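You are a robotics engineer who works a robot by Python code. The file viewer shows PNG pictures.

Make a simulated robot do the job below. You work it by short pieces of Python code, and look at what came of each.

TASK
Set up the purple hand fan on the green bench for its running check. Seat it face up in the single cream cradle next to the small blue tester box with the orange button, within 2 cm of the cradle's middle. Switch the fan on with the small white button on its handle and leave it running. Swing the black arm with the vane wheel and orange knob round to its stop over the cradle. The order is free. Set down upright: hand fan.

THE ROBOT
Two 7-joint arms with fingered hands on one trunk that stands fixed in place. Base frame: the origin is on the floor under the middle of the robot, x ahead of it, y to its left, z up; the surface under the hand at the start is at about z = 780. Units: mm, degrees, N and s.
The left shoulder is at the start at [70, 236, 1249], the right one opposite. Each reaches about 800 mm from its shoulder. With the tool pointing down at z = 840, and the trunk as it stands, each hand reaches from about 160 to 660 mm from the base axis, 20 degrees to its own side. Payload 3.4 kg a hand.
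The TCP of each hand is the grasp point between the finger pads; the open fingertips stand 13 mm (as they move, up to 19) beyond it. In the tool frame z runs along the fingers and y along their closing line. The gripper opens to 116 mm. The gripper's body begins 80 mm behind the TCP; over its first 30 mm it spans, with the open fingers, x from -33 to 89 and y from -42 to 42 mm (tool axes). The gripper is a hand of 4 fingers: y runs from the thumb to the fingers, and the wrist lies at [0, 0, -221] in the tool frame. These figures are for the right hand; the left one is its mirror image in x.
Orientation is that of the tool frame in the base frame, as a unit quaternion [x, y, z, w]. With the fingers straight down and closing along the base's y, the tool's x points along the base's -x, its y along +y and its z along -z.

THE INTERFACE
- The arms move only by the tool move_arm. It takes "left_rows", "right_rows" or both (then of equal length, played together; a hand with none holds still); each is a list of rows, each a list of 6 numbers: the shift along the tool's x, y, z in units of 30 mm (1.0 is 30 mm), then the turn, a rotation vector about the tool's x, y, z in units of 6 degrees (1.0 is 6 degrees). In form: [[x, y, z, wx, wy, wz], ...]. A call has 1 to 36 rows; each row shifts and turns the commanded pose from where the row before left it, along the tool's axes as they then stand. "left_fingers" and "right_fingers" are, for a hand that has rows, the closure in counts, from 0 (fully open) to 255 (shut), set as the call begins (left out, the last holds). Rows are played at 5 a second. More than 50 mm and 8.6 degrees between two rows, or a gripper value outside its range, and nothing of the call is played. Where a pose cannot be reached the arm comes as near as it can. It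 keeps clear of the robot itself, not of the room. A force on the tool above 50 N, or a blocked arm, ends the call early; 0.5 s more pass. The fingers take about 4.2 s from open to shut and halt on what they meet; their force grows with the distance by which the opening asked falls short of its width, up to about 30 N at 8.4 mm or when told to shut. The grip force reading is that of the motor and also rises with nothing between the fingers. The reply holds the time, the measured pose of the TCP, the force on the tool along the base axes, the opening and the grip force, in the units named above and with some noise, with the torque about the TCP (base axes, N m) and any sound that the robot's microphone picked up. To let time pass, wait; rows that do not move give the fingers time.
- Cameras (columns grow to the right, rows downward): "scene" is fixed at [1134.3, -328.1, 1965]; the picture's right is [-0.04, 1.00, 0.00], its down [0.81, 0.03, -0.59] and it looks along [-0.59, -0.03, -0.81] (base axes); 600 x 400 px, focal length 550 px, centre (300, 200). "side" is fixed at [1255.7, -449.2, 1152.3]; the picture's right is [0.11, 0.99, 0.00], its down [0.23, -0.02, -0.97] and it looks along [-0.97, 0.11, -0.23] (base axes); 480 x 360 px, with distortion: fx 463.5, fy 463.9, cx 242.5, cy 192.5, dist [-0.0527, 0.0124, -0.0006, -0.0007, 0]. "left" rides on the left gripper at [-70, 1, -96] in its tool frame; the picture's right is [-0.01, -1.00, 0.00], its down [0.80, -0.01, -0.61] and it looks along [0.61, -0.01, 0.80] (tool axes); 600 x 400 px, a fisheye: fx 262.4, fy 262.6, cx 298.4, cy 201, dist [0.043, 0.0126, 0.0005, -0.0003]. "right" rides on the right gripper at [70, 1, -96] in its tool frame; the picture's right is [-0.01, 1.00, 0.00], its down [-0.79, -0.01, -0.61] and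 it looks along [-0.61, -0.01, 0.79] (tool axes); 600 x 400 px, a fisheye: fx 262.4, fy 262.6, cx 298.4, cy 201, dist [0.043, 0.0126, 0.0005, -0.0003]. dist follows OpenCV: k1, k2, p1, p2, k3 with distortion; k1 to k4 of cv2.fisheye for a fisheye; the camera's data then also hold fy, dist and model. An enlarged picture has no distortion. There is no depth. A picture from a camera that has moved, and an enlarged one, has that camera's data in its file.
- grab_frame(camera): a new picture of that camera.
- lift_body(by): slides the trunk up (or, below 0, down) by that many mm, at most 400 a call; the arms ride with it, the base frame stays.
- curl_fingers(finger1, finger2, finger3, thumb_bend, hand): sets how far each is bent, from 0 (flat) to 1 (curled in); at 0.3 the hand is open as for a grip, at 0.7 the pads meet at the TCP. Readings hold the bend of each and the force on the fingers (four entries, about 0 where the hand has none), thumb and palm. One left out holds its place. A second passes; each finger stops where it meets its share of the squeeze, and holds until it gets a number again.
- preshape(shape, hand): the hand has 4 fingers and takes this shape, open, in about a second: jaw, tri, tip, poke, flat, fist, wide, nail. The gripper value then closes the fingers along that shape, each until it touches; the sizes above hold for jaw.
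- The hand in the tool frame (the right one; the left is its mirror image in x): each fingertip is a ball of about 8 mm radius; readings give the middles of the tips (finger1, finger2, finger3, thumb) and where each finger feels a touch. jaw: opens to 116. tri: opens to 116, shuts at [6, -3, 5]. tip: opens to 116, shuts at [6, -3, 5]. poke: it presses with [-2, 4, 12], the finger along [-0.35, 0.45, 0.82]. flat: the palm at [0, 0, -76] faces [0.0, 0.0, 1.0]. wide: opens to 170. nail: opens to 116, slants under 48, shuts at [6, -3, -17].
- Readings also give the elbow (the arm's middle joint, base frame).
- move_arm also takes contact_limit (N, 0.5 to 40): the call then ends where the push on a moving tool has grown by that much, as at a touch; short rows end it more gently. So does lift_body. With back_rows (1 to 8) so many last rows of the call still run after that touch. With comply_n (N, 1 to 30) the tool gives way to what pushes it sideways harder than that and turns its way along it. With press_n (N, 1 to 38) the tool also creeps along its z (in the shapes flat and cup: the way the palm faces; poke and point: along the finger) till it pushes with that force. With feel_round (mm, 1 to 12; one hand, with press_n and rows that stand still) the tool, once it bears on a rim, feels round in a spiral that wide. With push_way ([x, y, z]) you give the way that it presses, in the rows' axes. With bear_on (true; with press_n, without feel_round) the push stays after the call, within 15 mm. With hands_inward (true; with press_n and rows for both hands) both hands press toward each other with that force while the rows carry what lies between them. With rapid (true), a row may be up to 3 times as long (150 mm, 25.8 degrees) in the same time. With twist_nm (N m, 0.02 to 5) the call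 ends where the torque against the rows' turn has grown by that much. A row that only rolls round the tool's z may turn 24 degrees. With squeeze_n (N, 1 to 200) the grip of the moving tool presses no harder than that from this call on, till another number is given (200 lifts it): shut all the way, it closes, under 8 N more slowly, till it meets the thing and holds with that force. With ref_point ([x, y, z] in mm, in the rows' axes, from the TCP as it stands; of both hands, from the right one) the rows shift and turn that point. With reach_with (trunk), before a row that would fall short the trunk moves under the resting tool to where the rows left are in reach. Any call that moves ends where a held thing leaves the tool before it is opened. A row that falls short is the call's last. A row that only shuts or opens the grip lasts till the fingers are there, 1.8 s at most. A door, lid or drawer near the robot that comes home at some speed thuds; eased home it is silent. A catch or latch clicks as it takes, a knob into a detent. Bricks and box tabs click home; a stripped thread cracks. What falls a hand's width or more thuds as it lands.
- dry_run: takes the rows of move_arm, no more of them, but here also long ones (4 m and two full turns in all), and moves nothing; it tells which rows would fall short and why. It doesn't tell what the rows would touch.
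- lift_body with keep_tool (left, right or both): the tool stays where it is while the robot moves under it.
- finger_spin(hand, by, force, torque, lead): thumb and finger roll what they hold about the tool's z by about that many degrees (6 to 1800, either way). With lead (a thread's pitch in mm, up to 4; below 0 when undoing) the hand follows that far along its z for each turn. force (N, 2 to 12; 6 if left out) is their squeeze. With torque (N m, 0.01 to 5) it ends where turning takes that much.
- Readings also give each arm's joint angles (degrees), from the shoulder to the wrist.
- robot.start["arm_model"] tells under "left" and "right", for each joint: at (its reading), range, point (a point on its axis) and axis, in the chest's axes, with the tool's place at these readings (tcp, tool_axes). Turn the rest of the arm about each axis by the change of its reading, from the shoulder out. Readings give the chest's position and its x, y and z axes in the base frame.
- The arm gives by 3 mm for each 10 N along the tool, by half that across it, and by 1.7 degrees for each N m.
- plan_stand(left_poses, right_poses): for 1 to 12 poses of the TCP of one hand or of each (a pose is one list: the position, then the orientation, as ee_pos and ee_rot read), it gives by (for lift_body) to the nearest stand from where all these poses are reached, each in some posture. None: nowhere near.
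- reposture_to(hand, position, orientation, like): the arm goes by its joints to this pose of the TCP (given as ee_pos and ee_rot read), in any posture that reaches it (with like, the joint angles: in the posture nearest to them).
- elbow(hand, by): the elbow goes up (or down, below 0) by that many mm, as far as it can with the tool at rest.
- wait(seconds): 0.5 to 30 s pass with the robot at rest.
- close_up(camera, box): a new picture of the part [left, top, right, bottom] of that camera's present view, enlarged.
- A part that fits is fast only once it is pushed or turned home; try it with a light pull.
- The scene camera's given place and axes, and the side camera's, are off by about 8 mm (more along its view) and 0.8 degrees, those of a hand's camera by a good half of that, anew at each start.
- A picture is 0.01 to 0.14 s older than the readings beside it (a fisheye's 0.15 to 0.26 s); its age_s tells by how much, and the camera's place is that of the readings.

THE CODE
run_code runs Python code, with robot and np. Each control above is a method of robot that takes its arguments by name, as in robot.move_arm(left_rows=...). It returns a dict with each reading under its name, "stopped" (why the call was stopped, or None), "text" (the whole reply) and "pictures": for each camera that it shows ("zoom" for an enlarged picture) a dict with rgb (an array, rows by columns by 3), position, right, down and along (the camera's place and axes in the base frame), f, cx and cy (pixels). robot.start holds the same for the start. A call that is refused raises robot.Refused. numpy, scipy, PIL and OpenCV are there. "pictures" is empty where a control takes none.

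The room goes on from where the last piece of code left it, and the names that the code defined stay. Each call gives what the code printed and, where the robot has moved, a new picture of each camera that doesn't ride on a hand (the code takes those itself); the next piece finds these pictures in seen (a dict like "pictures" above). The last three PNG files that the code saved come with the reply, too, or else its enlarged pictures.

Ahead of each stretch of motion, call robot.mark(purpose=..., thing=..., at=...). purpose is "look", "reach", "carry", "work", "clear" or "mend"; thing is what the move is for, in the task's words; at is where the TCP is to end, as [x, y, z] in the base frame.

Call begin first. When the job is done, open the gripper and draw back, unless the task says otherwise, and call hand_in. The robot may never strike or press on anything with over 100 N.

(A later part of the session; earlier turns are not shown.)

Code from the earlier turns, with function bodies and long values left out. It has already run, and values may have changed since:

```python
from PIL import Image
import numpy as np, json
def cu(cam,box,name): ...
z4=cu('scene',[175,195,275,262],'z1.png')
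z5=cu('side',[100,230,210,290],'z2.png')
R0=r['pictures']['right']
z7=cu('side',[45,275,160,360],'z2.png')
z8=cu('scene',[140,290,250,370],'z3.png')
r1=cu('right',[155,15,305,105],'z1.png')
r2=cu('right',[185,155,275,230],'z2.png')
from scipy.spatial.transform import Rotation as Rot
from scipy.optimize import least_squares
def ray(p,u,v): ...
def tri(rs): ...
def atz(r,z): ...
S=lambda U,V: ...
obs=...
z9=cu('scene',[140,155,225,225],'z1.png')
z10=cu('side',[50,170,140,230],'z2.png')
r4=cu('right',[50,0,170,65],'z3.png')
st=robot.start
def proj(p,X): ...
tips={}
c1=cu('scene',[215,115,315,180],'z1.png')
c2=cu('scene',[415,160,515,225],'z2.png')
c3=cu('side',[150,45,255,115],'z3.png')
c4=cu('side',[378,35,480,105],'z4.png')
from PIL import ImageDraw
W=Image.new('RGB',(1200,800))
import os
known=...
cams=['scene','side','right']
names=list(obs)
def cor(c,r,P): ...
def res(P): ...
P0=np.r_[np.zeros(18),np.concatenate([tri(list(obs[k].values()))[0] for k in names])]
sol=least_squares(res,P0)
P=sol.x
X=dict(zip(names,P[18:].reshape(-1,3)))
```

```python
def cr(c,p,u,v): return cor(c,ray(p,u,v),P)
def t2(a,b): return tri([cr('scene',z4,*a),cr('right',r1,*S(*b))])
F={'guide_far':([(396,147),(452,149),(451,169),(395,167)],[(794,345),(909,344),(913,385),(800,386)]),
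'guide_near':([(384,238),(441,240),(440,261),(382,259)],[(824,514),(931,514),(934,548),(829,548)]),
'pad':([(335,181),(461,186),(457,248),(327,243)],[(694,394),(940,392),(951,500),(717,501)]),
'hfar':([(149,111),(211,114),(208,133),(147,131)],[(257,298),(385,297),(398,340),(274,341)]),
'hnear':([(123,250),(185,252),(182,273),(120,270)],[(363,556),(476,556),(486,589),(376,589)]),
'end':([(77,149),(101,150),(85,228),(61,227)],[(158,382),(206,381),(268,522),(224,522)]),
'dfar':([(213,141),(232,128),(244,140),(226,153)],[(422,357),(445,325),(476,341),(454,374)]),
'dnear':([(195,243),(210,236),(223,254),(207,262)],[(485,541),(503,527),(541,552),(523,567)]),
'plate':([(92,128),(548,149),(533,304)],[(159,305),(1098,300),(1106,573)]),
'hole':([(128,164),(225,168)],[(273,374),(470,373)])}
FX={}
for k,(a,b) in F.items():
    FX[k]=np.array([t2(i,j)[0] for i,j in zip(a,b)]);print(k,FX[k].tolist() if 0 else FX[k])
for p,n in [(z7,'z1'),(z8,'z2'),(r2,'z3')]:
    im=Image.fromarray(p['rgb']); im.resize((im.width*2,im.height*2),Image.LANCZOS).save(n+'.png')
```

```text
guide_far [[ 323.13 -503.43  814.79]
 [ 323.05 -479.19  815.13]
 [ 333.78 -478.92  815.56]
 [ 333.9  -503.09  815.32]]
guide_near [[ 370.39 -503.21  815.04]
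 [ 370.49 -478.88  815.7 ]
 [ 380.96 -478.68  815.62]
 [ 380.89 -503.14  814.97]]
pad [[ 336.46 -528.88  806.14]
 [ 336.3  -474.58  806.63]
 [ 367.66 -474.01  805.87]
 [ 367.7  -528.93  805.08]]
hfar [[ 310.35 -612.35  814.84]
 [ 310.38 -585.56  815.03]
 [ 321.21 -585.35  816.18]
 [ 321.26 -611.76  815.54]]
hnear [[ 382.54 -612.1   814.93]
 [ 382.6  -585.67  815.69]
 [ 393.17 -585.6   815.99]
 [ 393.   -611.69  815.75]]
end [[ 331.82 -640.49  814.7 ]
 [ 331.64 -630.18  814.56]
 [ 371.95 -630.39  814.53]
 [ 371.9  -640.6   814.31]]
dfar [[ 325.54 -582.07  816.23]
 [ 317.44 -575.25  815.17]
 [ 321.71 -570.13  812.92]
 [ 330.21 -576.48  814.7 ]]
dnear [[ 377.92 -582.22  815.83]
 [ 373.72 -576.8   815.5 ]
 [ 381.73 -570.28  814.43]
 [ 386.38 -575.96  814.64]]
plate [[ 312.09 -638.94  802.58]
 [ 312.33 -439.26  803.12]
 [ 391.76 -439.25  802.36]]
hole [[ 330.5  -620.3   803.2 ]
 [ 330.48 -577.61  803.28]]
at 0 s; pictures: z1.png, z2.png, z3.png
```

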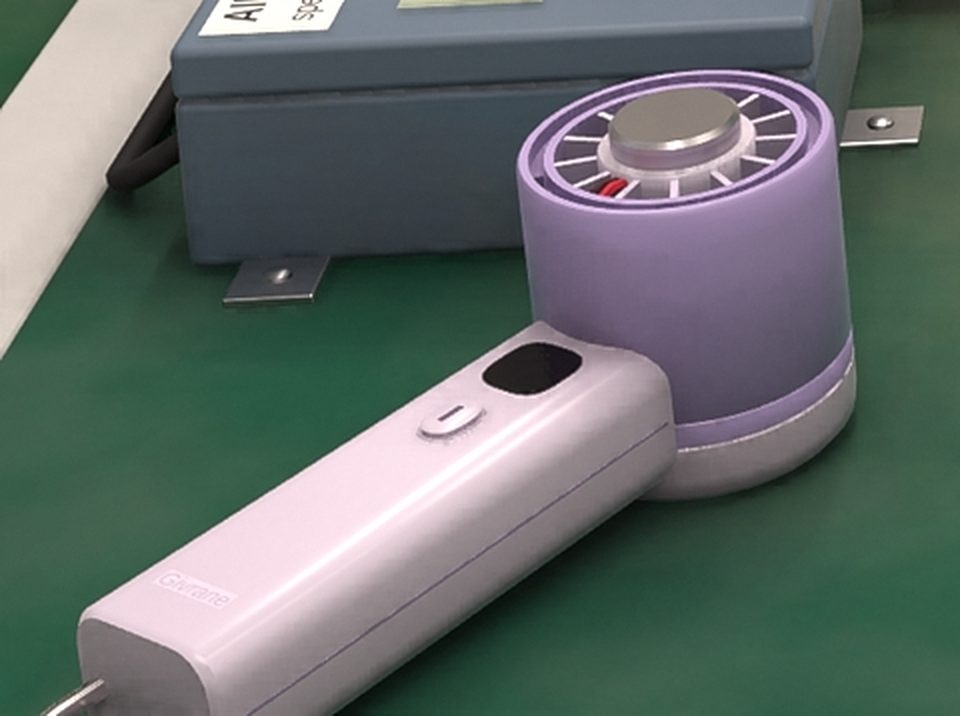

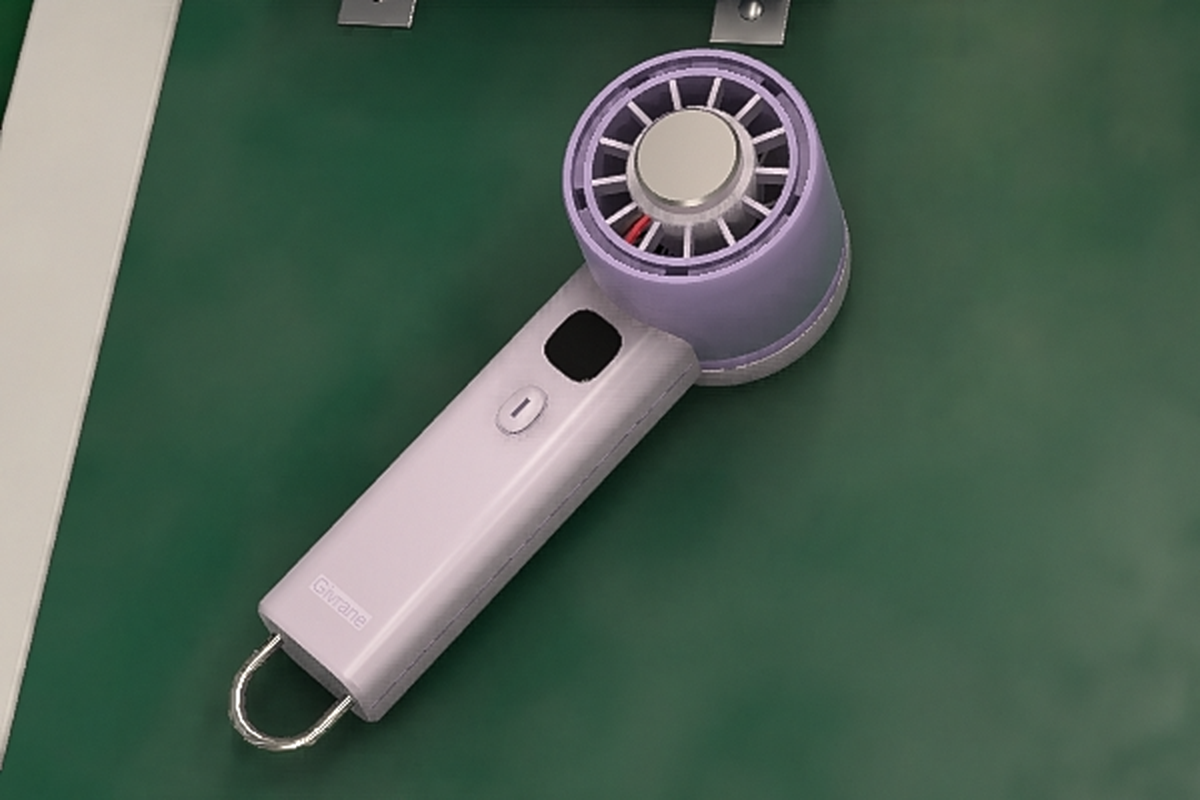

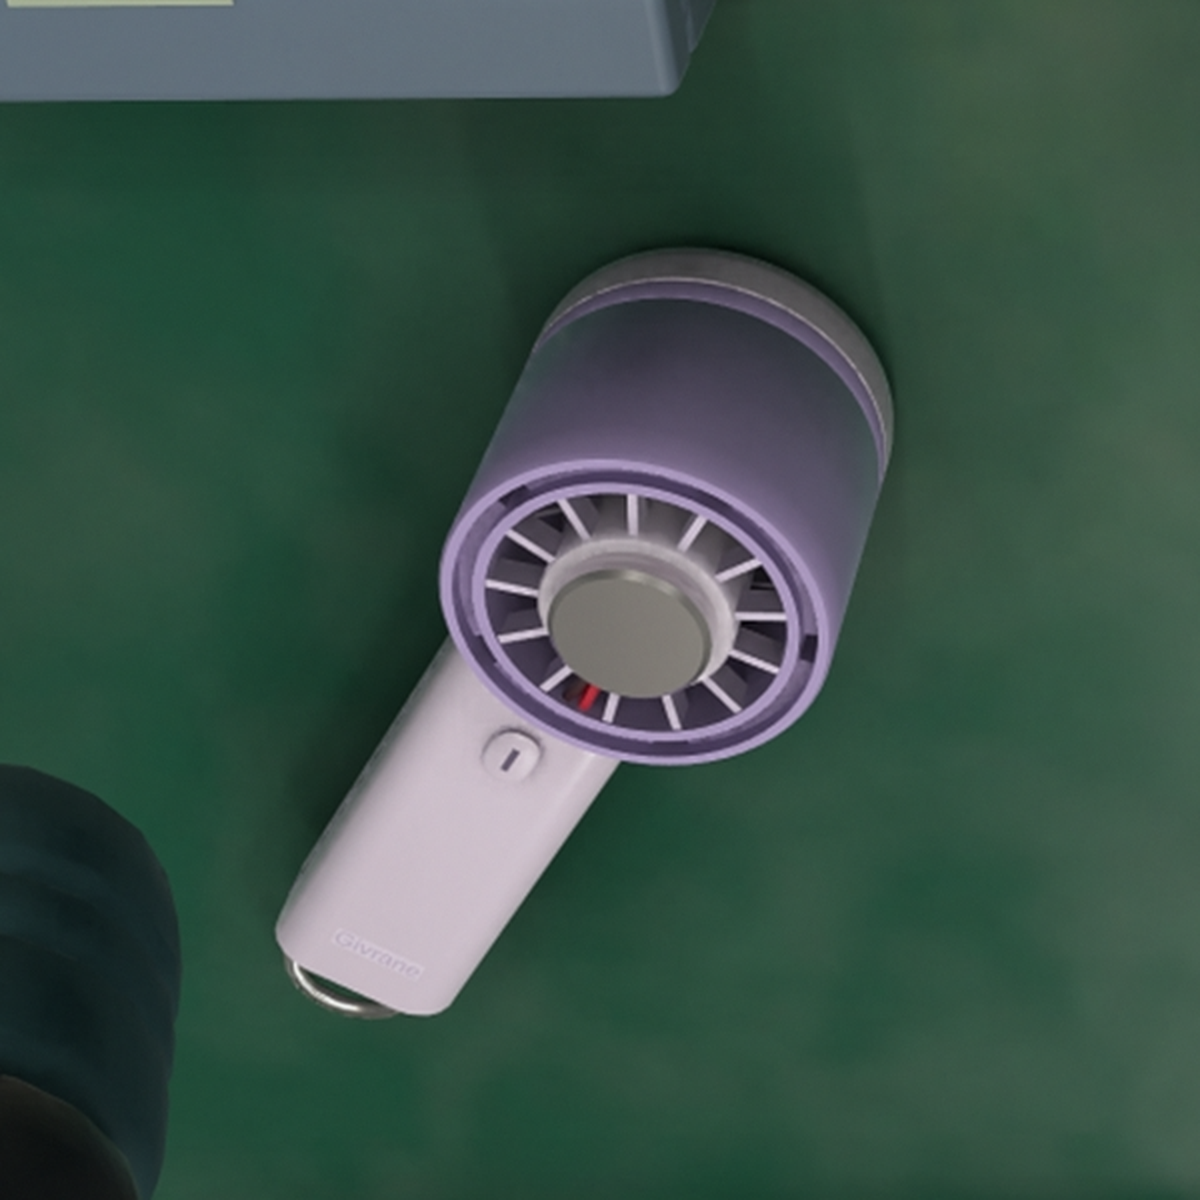

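```python
import cv2
def rayfull(p,u,v):
    if p.get('model')=='fisheye':
        K=np.array([[p['f'],0,p['cx']],[0,p['fy'],p['cy']],[0,0,1]])
        x,y=cv2.fisheye.undistortPoints(np.array([[[u,v]]],float),K,np.array(p['dist']))[0,0]
    elif p.get('model')=='radial':
        K=np.array([[p['f'],0,p['cx']],[0,p['fy'],p['cy']],[0,0,1]])
        x,y=cv2.undistortPoints(np.array([[[u,v]]],float),K,np.array(p['dist']))[0,0]
    else: return ray(p,u,v)
    d=p['along']+x*p['right']+y*p['down']; return np.array(p['position']),d/np.linalg.norm(d)
sc,sd=st['pictures']['scene'],st['pictures']['side']
cf=lambda c,p,u,v: cor(c,rayfull(p,u,v),P)
print('press top corner',tri([cf('scene',sc,191,42),cf('side',sd,111,124)]))
print('carton',tri([cf('scene',sc,433,349),cf('right',R0,897/2,242/2)]))
print('tester corner',tri([cr('scene',z4,285,290),cr('right',r1,*S(683,640)),cr('side',z5,203,163)]))
# head rim
for nm,c,p,pts in [('scene','scene',z8,[(563,180),(822,160),(705,48),(680,283)]),('right','right',r2,[(440,580),(835,640),(605,459),(670,766)]),('side','side',z7,[(517,165),(836,128),(700,69),(660,214)])]:
    for z in (841,843):
        q=np.array([atz(cr(c,p,u/2,v/2),z) for u,v in pts])[:,:2]
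        s=least_squares(lambda a:np.linalg.norm(q-a[:2],axis=1)-a[2],[585,-556,29]); print(nm,z,s.x,s.fun)
print('ring bar mid',tri([cr('scene',z9,465/2,243/2),cr('side',z10,371/2,277/2),cr('right',r4,803/2,962/2)]))
q=np.array([atz(cr('scene',z9,u/2,v/2),929) for u,v in [(310,260),(623,230),(480,127),(450,362)]])[:,:2]
print(least_squares(lambda a:np.linalg.norm(q-a[:2],axis=1)-a[2],[283,-673,33]).x)
def ori(yaw,tilt=0,tdir=None):
    # tool x heads to yaw; the wrist leans by tilt toward heading tdir
    if tdir is None: tdir=yaw
    R=Rot.from_euler('z',yaw-180,degrees=True)*Rot.from_quat([0,1,0,0])
    a=np.radians(tdir); return Rot.from_rotvec(np.radians(tilt)*np.array([-np.sin(a),np.cos(a),0]))*R
for nm,pos in [('handle',[632,-590,803]),('head',[584.5,-556,831])]:
  for yaw,tilt in [(145,0),(145,10),(145,13),(145,16),(145,20),(145,25),(145,30),(180,12),(180,15),(180,18),(180,22)]:
    r=robot.plan_stand(right_poses=[list(pos)+list(ori(yaw,tilt).as_quat())]); print(nm,yaw,tilt,r['text'][:150])
```

```text
press top corner (array([-103.13, -672.58, 1038.02]), [0.4, 0.4])
carton (array([535.17,  21.14, 542.38]), [3.7, 3.7])
tester corner (array([ 407.42, -539.44,  829.27]), [0.3, 0.8, 1.1])
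scene 841 [ 583.89 -555.72   29.  ] [ 0.01  0.01 -0.01 -0.01]
scene 843 [ 584.85 -555.32   28.95] [ 0.01  0.01 -0.01 -0.01]
right 841 [ 585.22 -555.88   28.38] [ 0.49  0.48 -0.51 -0.47]
right 843 [ 583.8  -555.23   28.24] [ 0.49  0.48 -0.51 -0.46]
side 841 [ 583.15 -556.15   30.06] [-0.94 -0.94  0.83  1.05]
side 843 [ 587.44 -555.48   29.87] [-0.93 -0.93  0.82  1.04]
ring bar mid (array([ 283.67, -673.56,  930.29]), [0.3, 0.3, 0.5])
[ 282.4  -673.31   33.08]
handle 145 0 by: None
handle 145 10 by: None
handle 145 13 by: None
handle 145 16 by: None
handle 145 20 by: None
handle 145 25 by: None
handle 145 30 by: None
handle 180 12 by: None
handle 180 15 by: None
handle 180 18 by: None
handle 180 22 by: None
head 145 0 by: None
head 145 10 by: None
head 145 13 by: None
head 145 16 by: -200.0
head 145 20 by: -200.0
head 145 25 by: -200.0
head 145 30 by: -200.0
head 180 12 by: None
head 180 15 by: None
head 180 18 by: -200.0
head 180 22 by: -200.0
at 0 s; pictures: scene, side
```

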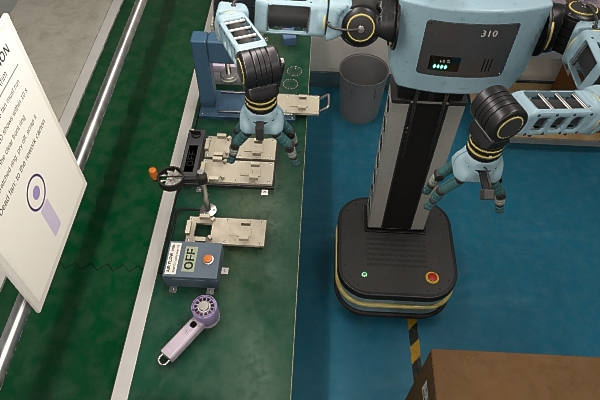

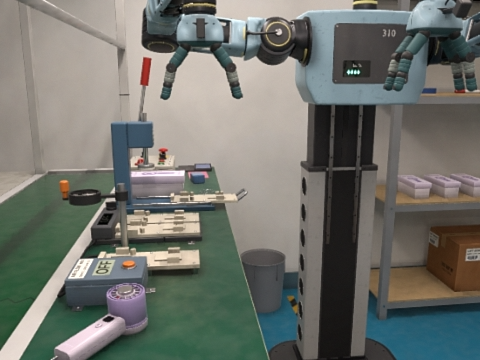

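```python
from scipy.spatial.transform import Slerp
def rows_from(poses,p0,R0_):
    rows=[];p=np.array(p0,float);R=R0_
    for q,Q in poses:
        rows.append(list(R.inv().apply(np.array(q)-p)/30)+list(np.degrees((R.inv()*Q).as_rotvec())/6)); p=np.array(q,float);R=Q
    return [[float(a) for a in r] for r in rows]
def line(p0,Ra,p1,Rb,n,ease=True):
    s=Slerp([0,1],Rot.concatenate([Ra,Rb]));out=[]
    for i in range(1,n+1):
        t=i/n
        if ease: t=0.5*t+0.5*(3*t*t-2*t**3)
        out.append((np.array(p0)*(1-t)+np.array(p1)*t,s(min(t,1))))
    return out
pc=np.array(st['right_ee_pos']);Rc=Rot.from_quat(st['right_ee_rot'])
for pos,yaw,tilt in [([584.5,-555.5,1031],150,10),([584.5,-555.5,1031],150,12),([584.5,-555.5,1031],150,14),([584.5,-555.5,1031],150,16),([584.5,-555.5,1031],180,14),([584.5,-555.5,1031],180,16),([584.5,-555.5,1031],180,18),([632,-590,1040],145,26),([632,-590,1040],145,30)]:
    r=robot.dry_run(right_rows=rows_from(line(pc,Rc,pos,ori(yaw,tilt),12),pc,Rc)); print(pos,yaw,tilt,r['text'])
```

```text
[584.5, -555.5, 1031] 150 10 every row is in reach
right fingertips at the last pose, as now bent (base frame): [[600.0, -489.0, 1023.0], [632.0, -507.0, 1030.0], [567.0, -622.0, 1030.0], [534.0, -603.0, 1023.0]]
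[584.5, -555.5, 1031] 150 12 every row is in reach
right fingertips at the last pose, as now bent (base frame): [[600.0, -489.0, 1022.0], [632.0, -507.0, 1030.0], [567.0, -622.0, 1031.0], [534.0, -603.0, 1023.0]]
[584.5, -555.5, 1031] 150 14 every row is in reach
right fingertips at the last pose, as now bent (base frame): [[600.0, -489.0, 1021.0], [632.0, -508.0, 1031.0], [567.0, -622.0, 1031.0], [535.0, -604.0, 1022.0]]
[584.5, -555.5, 1031] 150 16 every row is in reach
right fingertips at the last pose, as now bent (base frame): [[601.0, -489.0, 1021.0], [632.0, -507.0, 1032.0], [567.0, -622.0, 1032.0], [535.0, -604.0, 1021.0]]
[584.5, -555.5, 1031] 180 14 every row is in reach
right fingertips at the last pose, as now bent (base frame): [[565.0, -489.0, 1022.0], [602.0, -489.0, 1031.0], [602.0, -621.0, 1031.0], [566.0, -621.0, 1022.0]]
[584.5, -555.5, 1031] 180 16 every row is in reach
right fingertips at the last pose, as now bent (base frame): [[565.0, -489.0, 1021.0], [602.0, -489.0, 1031.0], [602.0, -621.0, 1031.0], [566.0, -621.0, 1021.0]]
[584.5, -555.5, 1031] 180 18 every row is in reach
right fingertips at the last pose, as now bent (base frame): [[566.0, -489.0, 1021.0], [602.0, -489.0, 1032.0], [602.0, -621.0, 1032.0], [566.0, -621.0, 1021.0]]
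[632, -590, 1040] 145 26 every row is in reach
right fingertips at the last pose, as now bent (base frame): [[656.0, -527.0, 1027.0], [684.0, -546.0, 1044.0], [608.0, -654.0, 1044.0], [580.0, -635.0, 1027.0]]
[632, -590, 1040] 145 30 every row is in reach
right fingertips at the last pose, as now bent (base frame): [[656.0, -527.0, 1026.0], [683.0, -546.0, 1045.0], [608.0, -654.0, 1045.0], [581.0, -636.0, 1026.0]]
at 0 s; pictures: scene, side
```

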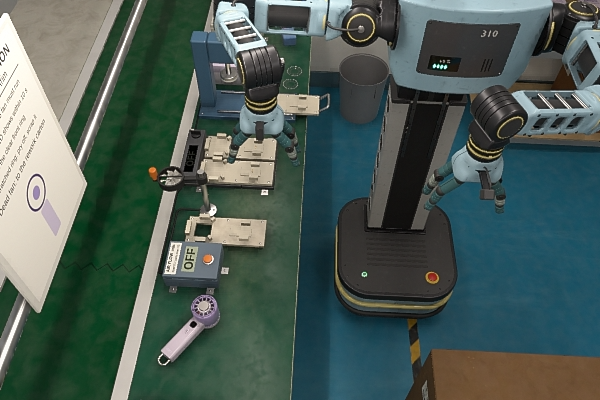

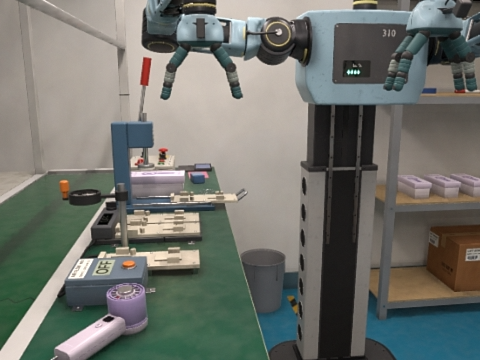

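```python
def handpts(gap):
    ty=gap/2+8; pts=[]
    ky=np.interp(ty,[8,32,66],[40,52,57])
    for sx in (-19,19):
        for sy in (-1,1):
            ch=np.array([[sx,27*sy,-84],[sx,ky*sy,-44],[sx,(ty+3)*sy,-14],[sx,ty*sy,5]])
            for a,b in zip(ch,ch[1:]):
                for t in np.linspace(0,1,6): pts.append([*(a+(b-a)*t),11])
    for x in np.linspace(-25,25,5):
        for y in np.linspace(-34,34,5):
            for z in (-88,-100,-115,-130): pts.append([x,y,z,8])
    for x in np.linspace(33,84,6):
        for y in (-12,12):
            for z in (-85,-105): pts.append([x,y,z,5])
    return np.array(pts)
def cyl(Q,c,r,z0,z1):
    a=np.linalg.norm(Q[:,:2]-c,axis=1)-r;b=np.maximum(z0-Q[:,2],Q[:,2]-z1)
    return np.where((a>0)&(b>0),np.hypot(a,b),np.maximum(a,b))
def box(Q,lo,hi):
    d=np.maximum(np.array(lo)-Q,Q-np.array(hi));return np.linalg.norm(np.maximum(d,0),axis=1)+np.minimum(d.max(1),0)
def clear(p,R,gap):
    H=handpts(gap);Q=R.apply(H[:,:3])+p;r=H[:,3]
    return {k:round(float((d-r).min())) for k,d in dict(post=cyl(Q,[277,-598.6],8,780,945),hub=cyl(Q,[277,-598.6],14,909,932),ring=cyl(Q,[283,-673.5],33.5,909,931),bar=box(Q,[270,-645,915],[288,-610,926]),knob=cyl(Q,[286,-713],10,915,956),tester=box(Q,[406,-660,780],[530,-538,831])).items()}
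fanyaw=np.degrees(np.arctan2(*(X['logo']-X['hub'])[1::-1]));turn=90-fanyaw;print(fanyaw,turn)
for yaw,tilt,td in [(145,12,148),(145,14,180),(155,14,180),(165,14,165),(165,14,180),(175,14,175),(180,14,180),(180,15,185),(190,16,190),(200,15,185)]:
    R=ori(yaw,tilt,td);p=np.array([584.2,-555.4,825])-R.apply([0,0,5]);w=p+R.apply([0,0,-221])
    R2=ori(yaw+turn,tilt,td+turn);p2=np.array([352,-599,848])-R2.apply([0,0,5])
    print(yaw,tilt,td,round(np.linalg.norm(w[:2]-[70.6,-236.2])),clear(p2,R2,66))
```

```text
-35.436016195546955 125.43601619554696
145 12 148 558 {'post': 4, 'hub': 2, 'ring': 6, 'bar': 11, 'knob': 42, 'tester': 7}
145 14 180 559 {'post': 11, 'hub': 5, 'ring': 8, 'bar': 13, 'knob': 53, 'tester': 4}
155 14 180 559 {'post': 8, 'hub': 2, 'ring': 5, 'bar': 10, 'knob': 61, 'tester': 3}
165 14 165 553 {'post': 7, 'hub': 4, 'ring': 4, 'bar': 8, 'knob': 55, 'tester': 4}
165 14 180 559 {'post': 9, 'hub': 4, 'ring': 5, 'bar': 8, 'knob': 56, 'tester': 3}
175 14 175 556 {'post': 12, 'hub': 11, 'ring': 8, 'bar': 10, 'knob': 54, 'tester': 5}
180 14 180 559 {'post': 13, 'hub': 15, 'ring': 11, 'bar': 11, 'knob': 54, 'tester': 5}
180 15 185 559 {'post': 13, 'hub': 15, 'ring': 11, 'bar': 12, 'knob': 55, 'tester': 4}
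190 16 190 560 {'post': 18, 'hub': 25, 'ring': 7, 'bar': 16, 'knob': 58, 'tester': 6}
200 15 185 559 {'post': 24, 'hub': 33, 'ring': 6, 'bar': 21, 'knob': 58, 'tester': 10}
at 0 s; pictures: none, as the robot has not moved
```

```python
def show(r):
    print('stopped:',r['stopped'])
    print('\n'.join(l for l in r['text'].split('\n') if not l.startswith('left_')))
def pose(r): return np.array(r['right_ee_pos'],float),Rot.from_quat(r['right_ee_rot'])
Rg=ori(185,14,182); head=np.array([584.2,-555.4,827]); pg=head-Rg.apply([0,0,5])
robot.mark(purpose='reach',thing='purple hand fan',at=[float(a) for a in pg])
r=robot.lift_body(by=-190); show(r)
pc,Rc=pose(r)
pre=pg+[0,0,50]
rows=rows_from(line(pc,Rc,pre,Rg,11),pc,Rc)
d=robot.dry_run(right_rows=rows+rows_from(line(pre,Rg,pg,Rg,4),pre,Rg));print(d['text'])
if 'every row is in reach' in d['text']:
    r=robot.move_arm(right_rows=rows,right_fingers=80); show(r); pc,Rc=pre,Rg
    a1=cu('side',[60,190,200,345],'z1.png'); a2=cu('right',[200,90,400,290],'z2.png'); a3=cu('scene',[130,250,270,370],'z3.png')
```

```text
stopped: None
time_s: 3.0
right_ee_pos: [375.4, -428.4, 945.9]
right_ee_rot: [0.002, 1.0, 0.001, 0.0]
right_contact_force: [0.0, 0.1, 0.2]
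right_moment: [0.0, 0.04, -0.02]
right_finger_gap: 116.1
right_grip_force: 0.0
right_shape: jaw
right_bend: [0.3, 0.3, 0.3, 0.3]
right_finger forces: [0.1, 0.0, 0.0, 0.1, 0.0, 0.0]
right_fingertips: [[18.4, 65.9, 5.1], [-19.8, 66.3, 5.6], [-19.4, -65.7, 5.2], [18.8, -65.7, 5.0]]
right_joint angles: [16.6, 93.8, 1.1, 111.1, -79.9, 105.1, 112.0]
right_elbow: [93.6, -509.0, 1085.0]
trunk travel left (down, up): [-566.0, 374.0]
chest position: [2.6, -2.7, 1058.8]
chest axes: [[1.0, 0.0, -0.0024], [0.0, 1.0, 0.0017], [0.0024, -0.0017, 1.0]]
every row is in reach
right fingertips at the last pose, as now bent (base frame): [[559.0, -489.0, 821.0], [596.0, -486.0, 830.0], [608.0, -618.0, 832.0], [571.0, -621.0, 823.0]]
stopped: None
time_s: 6.6
right_ee_pos: [582.6, -553.6, 879.8]
right_ee_rot: [-0.044, 0.992, 0.0, 0.121]
right_contact_force: [-0.2, -0.3, 0.4]
right_moment: [-0.01, 0.0, 0.0]
right_finger_gap: 79.4
right_grip_force: 0.0
right_shape: jaw
right_bend: [0.43, 0.43, 0.42, 0.42]
right_finger forces: [0.1, 0.0, 0.0, 0.1, 0.1, 0.0]
right_fingertips: [[18.6, 48.3, 3.3], [-18.7, 48.5, 4.1], [-19.2, -48.3, 4.2], [19.0, -47.8, 5.4]]
right_joint angles: [-62.0, 129.7, 33.8, 43.5, -47.9, 68.3, 65.1]
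right_elbow: [245.2, -436.9, 1126.0]
right joints allow a turn about the tool's z of: [110.0, -240.0]
trunk travel left (down, up): [-566.0, 374.0]
chest position: [3.1, -1.2, 1058.2]
chest axes: [[1.0, 0.0, -0.0031], [0.0, 1.0, 0.0018], [0.0031, -0.0018, 1.0]]
z1.png (358, 480, 3) {'position': array([1255.7, -449.2, 1152.3]), 'right': array([0.11, 0.99, 0.  ]), 'down': array([ 0.23, -0.02, -0.97]), 'along': array([-0.97,  0.11, -0.23]), 'f': 1058.3, 'cx': 499.4, 'cy': 5.5, 'age_s': 0.076}
z2.png (600, 600, 3) {'position': array([ 492.6, -559.3,  956.5]), 'right': array([-0.08,  1.  , -0.01]), 'down': array([0.62, 0.06, 0.78]), 'along': array([ 0.78,  0.06, -0.63]), 'f': 713.4, 'cx': 294.5, 'cy': 335.6, 'age_s': 0.212}
z3.png (400, 600, 3) {'position': array([1134.3, -328.1, 1965. ]), 'right': array([-0.04,  1.  ,  0.  ]), 'down': array([ 0.81,  0.03, -0.59]), 'along': array([-0.59, -0.03, -0.81]), 'f': 1831.7, 'cx': 633.3, 'cy': -166.7, 'age_s': 0.113}
at 7 s; pictures: scene, side, z1.png, z2.png, z3.png
```

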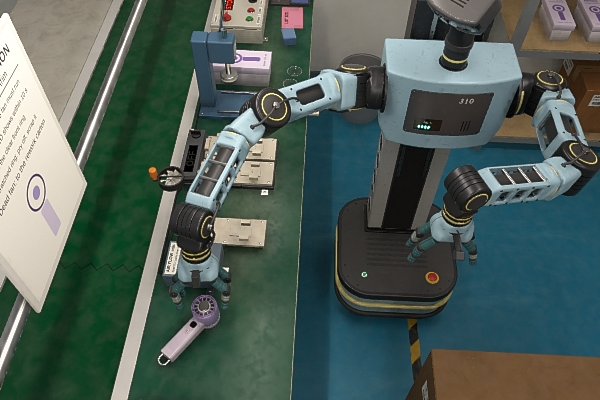

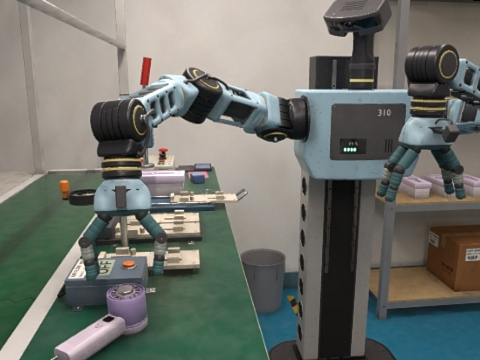

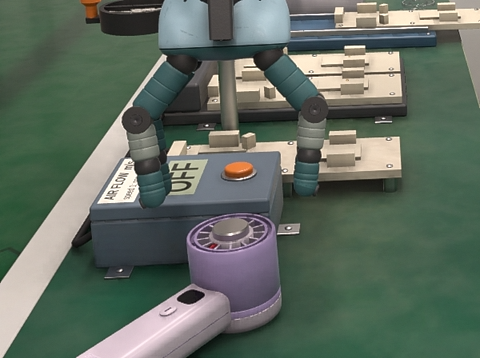

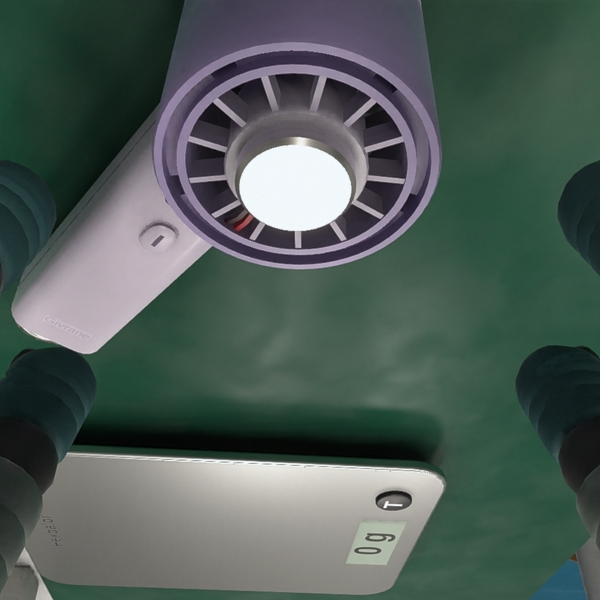

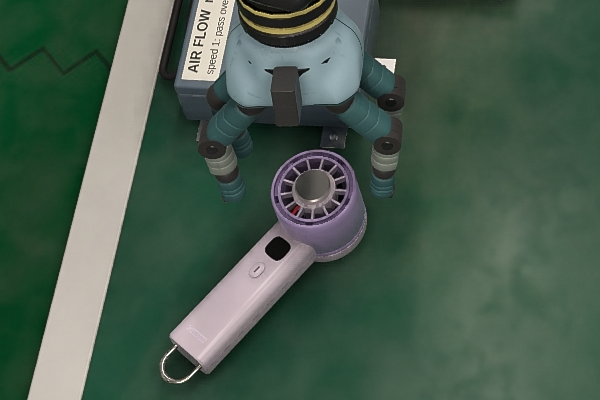

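```python
Rs=Rot.from_quat(st['right_ee_rot'])
def ccam(c,p,Rt=None):
    i=cams.index(c);dt=P[6*i:6*i+3];w=np.radians(P[6*i+3:6*i+6])
    if c=='right':
        D=Rt*Rs.inv();dt=D.apply(dt);w=D.apply(w)
    Q=Rot.from_rotvec(w);q=dict(p);q['position']=p['position']+dt
    for k in('right','down','along'):q[k]=Q.apply(p[k])
    return q
pm,Rm=pose(r)
T=Rm.apply(np.array(r['right_fingertips']))+pm
print(pm,pre,T)
for c,p in [('side',a1),('scene',a3),('right',a2)]:
    q=ccam(c,p,Rm);print(c,[proj(q,t).round().tolist() for t in T],[proj(q,X[k]).round().tolist() for k in('hub','btn','logo')])
q=ccam('right',a2,Rm)
print(atz(ray(q,295,187),X['hub'][2]),atz(ray(q,157,241),X['btn'][2]),atz(ray(q,67,327),X['logo'][2]))
hist=[(r,a1,a2,a3)]
```

```text
[ 582.6 -553.6  879.8] [ 582.99 -555.44  881.85] [[ 561.19 -507.07  871.62]
 [ 597.43 -503.61  879.79]
 [ 606.39 -599.99  880.84]
 [ 569.7  -602.82  870.51]]
side [[306.0, 174.0], [307.0, 183.0], [152.0, 194.0], [160.0, 187.0]] [[230.0, 226.0], [168.0, 310.0], [96.0, 359.0]]
scene [[386.0, 140.0], [383.0, 184.0], [234.0, 189.0], [242.0, 145.0]] [[312.0, 185.0], [257.0, 270.0], [197.0, 334.0]]
right [[615.0, 198.0], [561.0, 381.0], [36.0, 385.0], [-14.0, 193.0]] [[283.0, 190.0], [149.0, 240.0], [60.0, 329.0]]
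[ 583.86 -554.1   846.67] [ 632.86 -588.23  813.83] [ 677.13 -620.43  810.47]
at 7 s; pictures: none, as the robot has not moved
```

```python
pg=np.array([584.0,-554.9,826.5])-Rg.apply([0,0,4.5])
r=robot.move_arm(right_rows=rows_from(line(pm,Rm,pg,Rg,5),pm,Rm),right_fingers=95); show(r)
pm,Rm=pose(r)
if r['stopped'] is None and np.linalg.norm(pm-pg)<4 and np.linalg.norm(r['right_contact_force'])<3:
    r=robot.move_arm(right_rows=[[0]*6]*3,right_fingers=255,squeeze_n=22); show(r)
a1=cu('side',[45,240,175,360],'z1.png'); a2=cu('right',[200,110,400,310],'z2.png'); a3=cu('scene',[130,265,260,370],'z3.png')
```

```text
stopped: None
time_s: 8.0
right_ee_pos: [582.9, -556.3, 833.6]
right_ee_rot: [-0.044, 0.992, 0.0, 0.121]
right_contact_force: [0.1, -0.3, 0.5]
right_moment: [-0.01, 0.0, -0.02]
right_finger_gap: 71.7
right_grip_force: 0.1
right_shape: jaw
right_bend: [0.45, 0.45, 0.45, 0.45]
right_finger forces: [0.0, 0.0, 0.1, 0.1, 0.1, 0.0]
right_fingertips: [[18.9, 44.0, 3.8], [-18.8, 44.3, 3.5], [-19.3, -44.8, 4.6], [18.9, -43.8, 4.6]]
right_joint angles: [-66.2, 131.3, 27.2, 43.4, -39.4, 61.4, 62.0]
right_elbow: [257.2, -430.9, 1112.9]
right joints allow a turn about the tool's z of: [120.0, -230.0]
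trunk travel left (down, up): [-566.0, 374.0]
chest position: [3.3, -2.4, 1059.2]
chest axes: [[1.0, 0.0, -0.0033], [0.0, 1.0, 0.0018], [0.0033, -0.0018, 1.0]]
stopped: None
time_s: 10.0
right_ee_pos: [581.7, -555.4, 831.8]
right_ee_rot: [-0.044, 0.992, 0.001, 0.12]
right_contact_force: [0.9, 0.0, -0.5]
right_mean force: [0.12, -0.12, 0.04]
right_moment: [0.05, 0.07, -0.02]
right_finger_gap: 41.7
right_grip_force: 21.6
right_shape: jaw
right_bend: [0.55, 0.56, 0.56, 0.55]
right_finger forces: [20.8, 19.1, 17.2, 0.0, 20.3, 0.0]
right_fingertips: [[19.5, 30.2, 4.1], [-18.7, 28.3, 4.1], [-19.4, -27.7, 4.1], [18.5, -27.6, 3.9]]
right_touch: [[15.7, 25.5, 5.1], [-15.8, 23.7, 4.1], [-15.7, -24.2, 2.7], [17.2, -24.2, 5.1]]
right_joint angles: [-66.3, 131.4, 27.2, 43.3, -39.3, 61.5, 62.0]
right_elbow: [257.2, -430.9, 1112.9]
right joints allow a turn about the tool's z of: [120.0, -230.0]
trunk travel left (down, up): [-566.0, 374.0]
chest position: [3.5, -2.5, 1059.1]
chest axes: [[1.0, 0.0, -0.0035], [0.0, 1.0, 0.002], [0.0035, -0.002, 1.0]]
z1.png (358, 480, 3) {'position': array([1255.7, -449.2, 1152.3]), 'right': array([0.11, 0.99, 0.  ]), 'down': array([ 0.23, -0.02, -0.97]), 'along': array([-0.97,  0.11, -0.23]), 'f': 1355.8, 'cx': 632.0, 'cy': -139.3, 'age_s': 0.098}
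z2.png (600, 600, 3) {'position': array([ 492.1, -563.3,  909.3]), 'right': array([-0.08,  1.  , -0.01]), 'down': array([0.63, 0.05, 0.78]), 'along': array([ 0.78,  0.06, -0.63]), 'f': 714.6, 'cx': 294.7, 'cy': 270.5, 'age_s': 0.201}
z3.png (400, 600, 3) {'position': array([1134.3, -328.1, 1965. ]), 'right': array([-0.04,  1.  ,  0.  ]), 'down': array([ 0.81,  0.03, -0.59]), 'along': array([-0.59, -0.03, -0.81]), 'f': 2093.3, 'cx': 700.0, 'cy': -247.6, 'age_s': 0.068}
at 10 s; pictures: scene, side, z1.png, z2.png, z3.png
```

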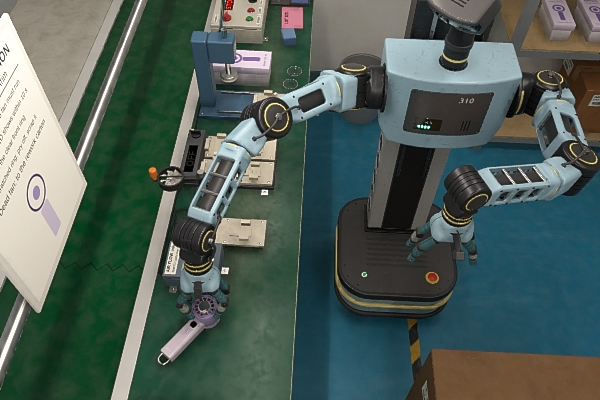

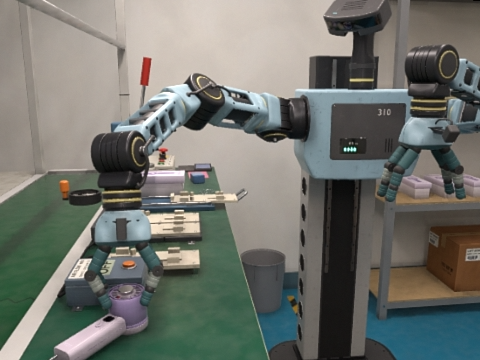

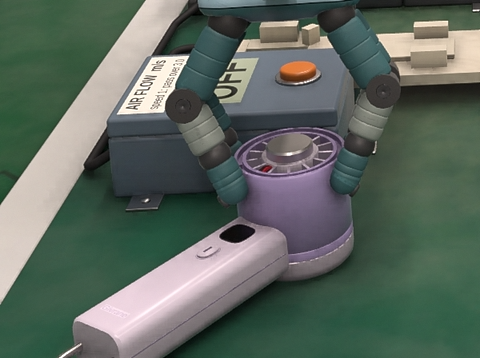

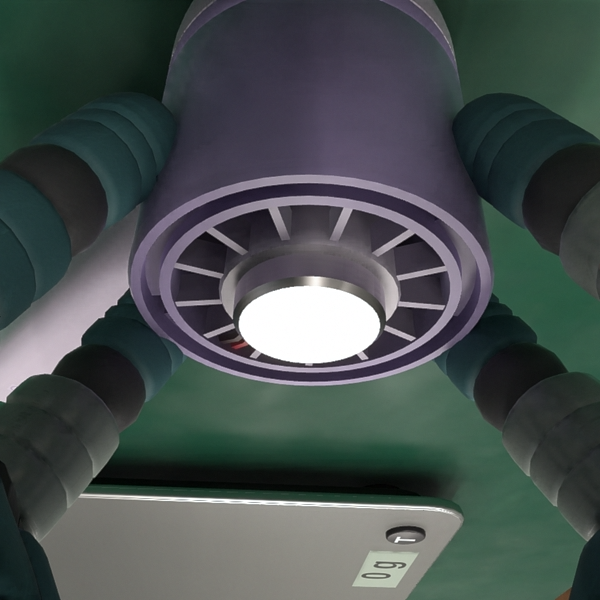

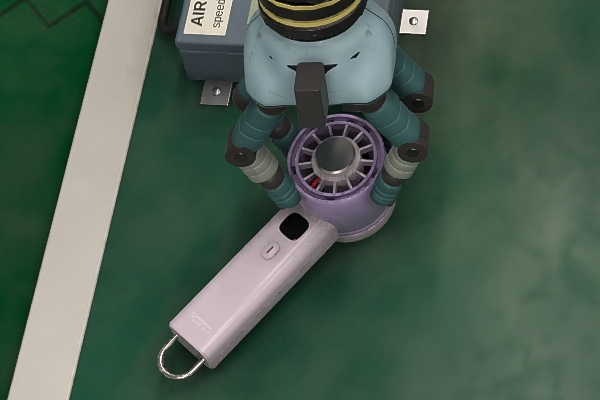

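```python
pm,Rm=pose(r); g_pm,g_Rm=pm,Rm; g_pics=(a1,a2,a3)
Rp=Rot.from_euler('z',turn,degrees=True)*Rg
pp=np.array([352,-599,849.5])-Rp.apply([0,0,4.5])
up=pm+[-10,3,75]
path=line(pm,Rg,up,Rg,6)
rest=line(up,Rg,pp+[0,0,45],Rp,22)+line(pp+[0,0,45],Rp,pp,Rp,3)
d=robot.dry_run(right_rows=rows_from(path+rest,pm,Rg));print(d['text'])
if 'every row is in reach' in d['text']:
    robot.mark(purpose='carry',thing='purple hand fan',at=[float(a) for a in pp])
    r=robot.move_arm(right_rows=rows_from(path,pm,Rg)); show(r)
    a1=cu('side',[40,215,160,325],'z1.png'); a2=cu('right',[200,110,400,310],'z2.png'); a3=cu('scene',[125,265,245,355],'z3.png')
    for n in ['z1','z3']:
        im=Image.open(n+'.png'); im.resize((im.width*2,im.height*2),Image.LANCZOS).save(n+'.png')
```

```text
every row is in reach
right fingertips at the last pose, as now bent (base frame): [[342.0, -632.0, 845.0], [319.0, -603.0, 854.0], [362.0, -566.0, 855.0], [386.0, -595.0, 846.0]]
stopped: None
time_s: 12.2
right_ee_pos: [574.4, -551.3, 906.0]
right_ee_rot: [-0.044, 0.991, -0.002, 0.123]
right_contact_force: [0.5, -0.4, -1.9]
right_moment: [0.05, 0.11, 0.0]
right_finger_gap: 41.7
right_grip_force: 21.7
right_shape: jaw
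right_bend: [0.55, 0.56, 0.56, 0.55]
right_finger forces: [21.0, 19.2, 17.3, 0.0, 20.4, 0.1]
right_fingertips: [[19.5, 30.2, 4.1], [-18.7, 28.3, 4.1], [-19.4, -27.7, 4.1], [18.5, -27.6, 3.9]]
right_touch: [[17.2, 25.0, 5.6], [-16.0, 24.2, 4.3], [-16.4, -24.2, 3.0], [17.4, -23.4, 5.2]]
right_joint angles: [-52.9, 130.8, 23.0, 48.6, -42.7, 67.7, 65.3]
right_elbow: [233.4, -437.0, 1152.5]
right joints allow a turn about the tool's z of: [120.0, -240.0]
trunk travel left (down, up): [-566.0, 374.0]
chest position: [3.4, -2.5, 1059.2]
chest axes: [[1.0, 0.0, -0.0034], [0.0, 1.0, 0.002], [0.0034, -0.002, 1.0]]
z1.png (358, 480, 3) {'position': array([1255.7, -449.2, 1152.3]), 'right': array([0.11, 0.99, 0.  ]), 'down': array([ 0.23, -0.02, -0.97]), 'along': array([-0.97,  0.11, -0.23]), 'f': 1486.6, 'cx': 701.5, 'cy': -72.3, 'age_s': 0.11}
z2.png (600, 600, 3) {'position': array([ 483.7, -557.3,  983.7]), 'right': array([-0.08,  1.  , -0.01]), 'down': array([0.62, 0.06, 0.78]), 'along': array([ 0.78,  0.05, -0.62]), 'f': 714.6, 'cx': 294.7, 'cy': 270.5, 'age_s': 0.213}
z3.png (400, 600, 3) {'position': array([1134.3, -328.1, 1965. ]), 'right': array([-0.04,  1.  ,  0.  ]), 'down': array([ 0.81,  0.03, -0.59]), 'along': array([-0.59, -0.03, -0.81]), 'f': 2442.2, 'cx': 811.1, 'cy': -288.9, 'age_s': 0.08}
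at 12 s; pictures: scene, side, z2.png, z1.png, z3.png
```

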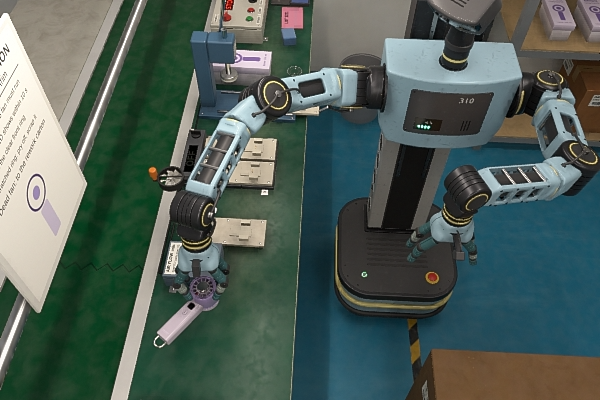

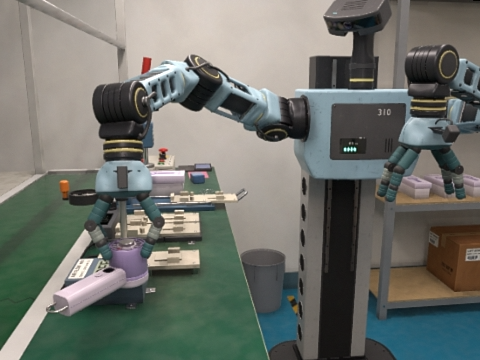

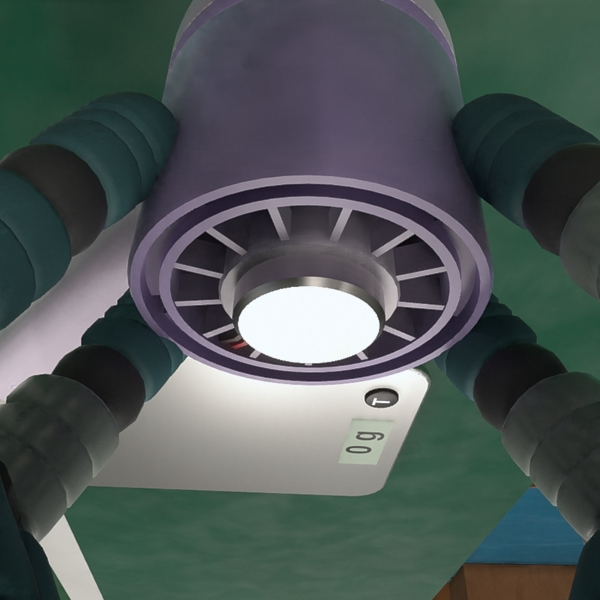

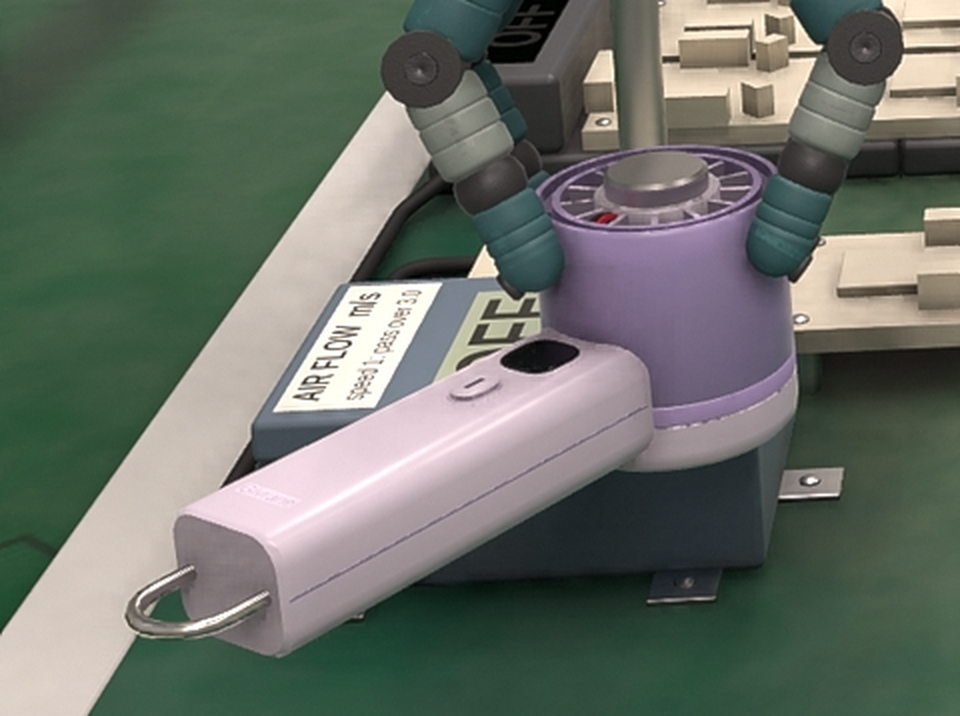

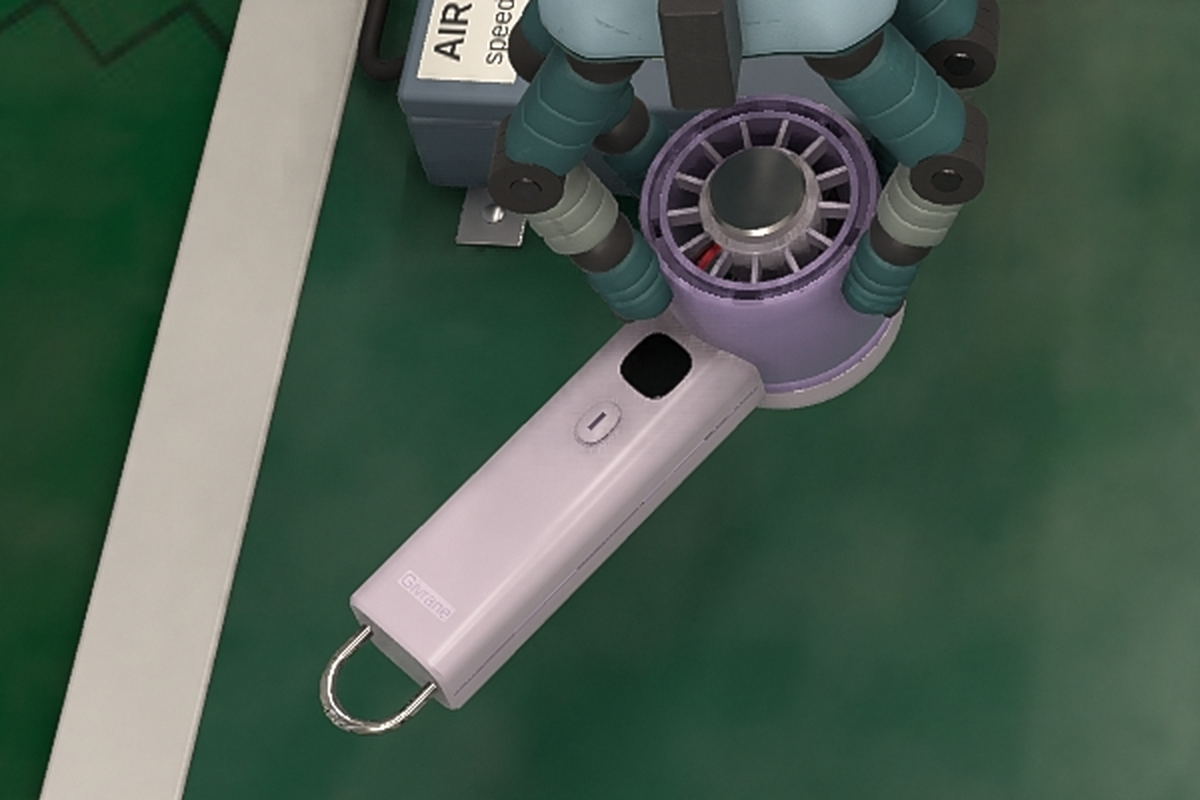

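```python
pm,Rm=pose(r)
def ss(sidep,scenep,a,b,k=2): return tri([cr('side',sidep,a[0]/k,a[1]/k),cr('scene',scenep,b[0]/k,b[1]/k)])
Y={}
for k,a,b in [('hub',(656,168),(757,187)),('btn',(475,385),(597,422)),('logo',(267,495),(426,596)),('disp',(540,356),(656,366)),('l1',(192,571),(369,628)),('l2',(266,597),(434,686))]:
    Y[k],e=ss(a1,a3,a,b);print(k,Y[k],e,Rm.inv().apply(Y[k]-pm), g_Rm.inv().apply(X[k]-g_pm) if k in X else '')
X['disp']=ss(z7,z8,(532,368),(583,345))[0];print(X['disp'])
for D in (X,Y):
    v=D['logo']-D['disp'];print(np.degrees(np.arctan2(v[1],v[0])),np.degrees(np.arcsin(v[2]/np.linalg.norm(v))),np.degrees(np.arctan2(*(D['logo']-D['hub'])[1::-1])))
```

```text
hub [ 574.32 -550.97  919.41] [0.2, 0.2] [ -3.22   0.14 -13.02] [ -6.41  -1.32 -13.73]
btn [ 622.74 -586.15  887.45] [0.0, 0.0] [-39.1  -38.63  29.55] [-41.88 -39.17  29.12]
logo [ 667.86 -619.47  884.53] [0.1, 0.1] [-79.05 -75.7   43.17] [-82.48 -75.5   42.84]
disp [ 607.14 -574.61  887.12] [0.1, 0.1] [-24.98 -25.78  26.14] 
l1 [ 670.3  -635.2   869.74] [0.1, 0.1] [-76.42 -91.36  58.01] 
l2 [ 683.93 -617.06  869.82] [0.0, 0.0] [-91.2  -74.48  61.38] 
[ 616.34 -579.23  813.28]
-35.17900882766345 -2.1233236206828514 -35.436016195546955
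-36.45843581346835 -1.9676625626980244 -36.21212289456631
at 12 s; pictures: none, as the robot has not moved
```

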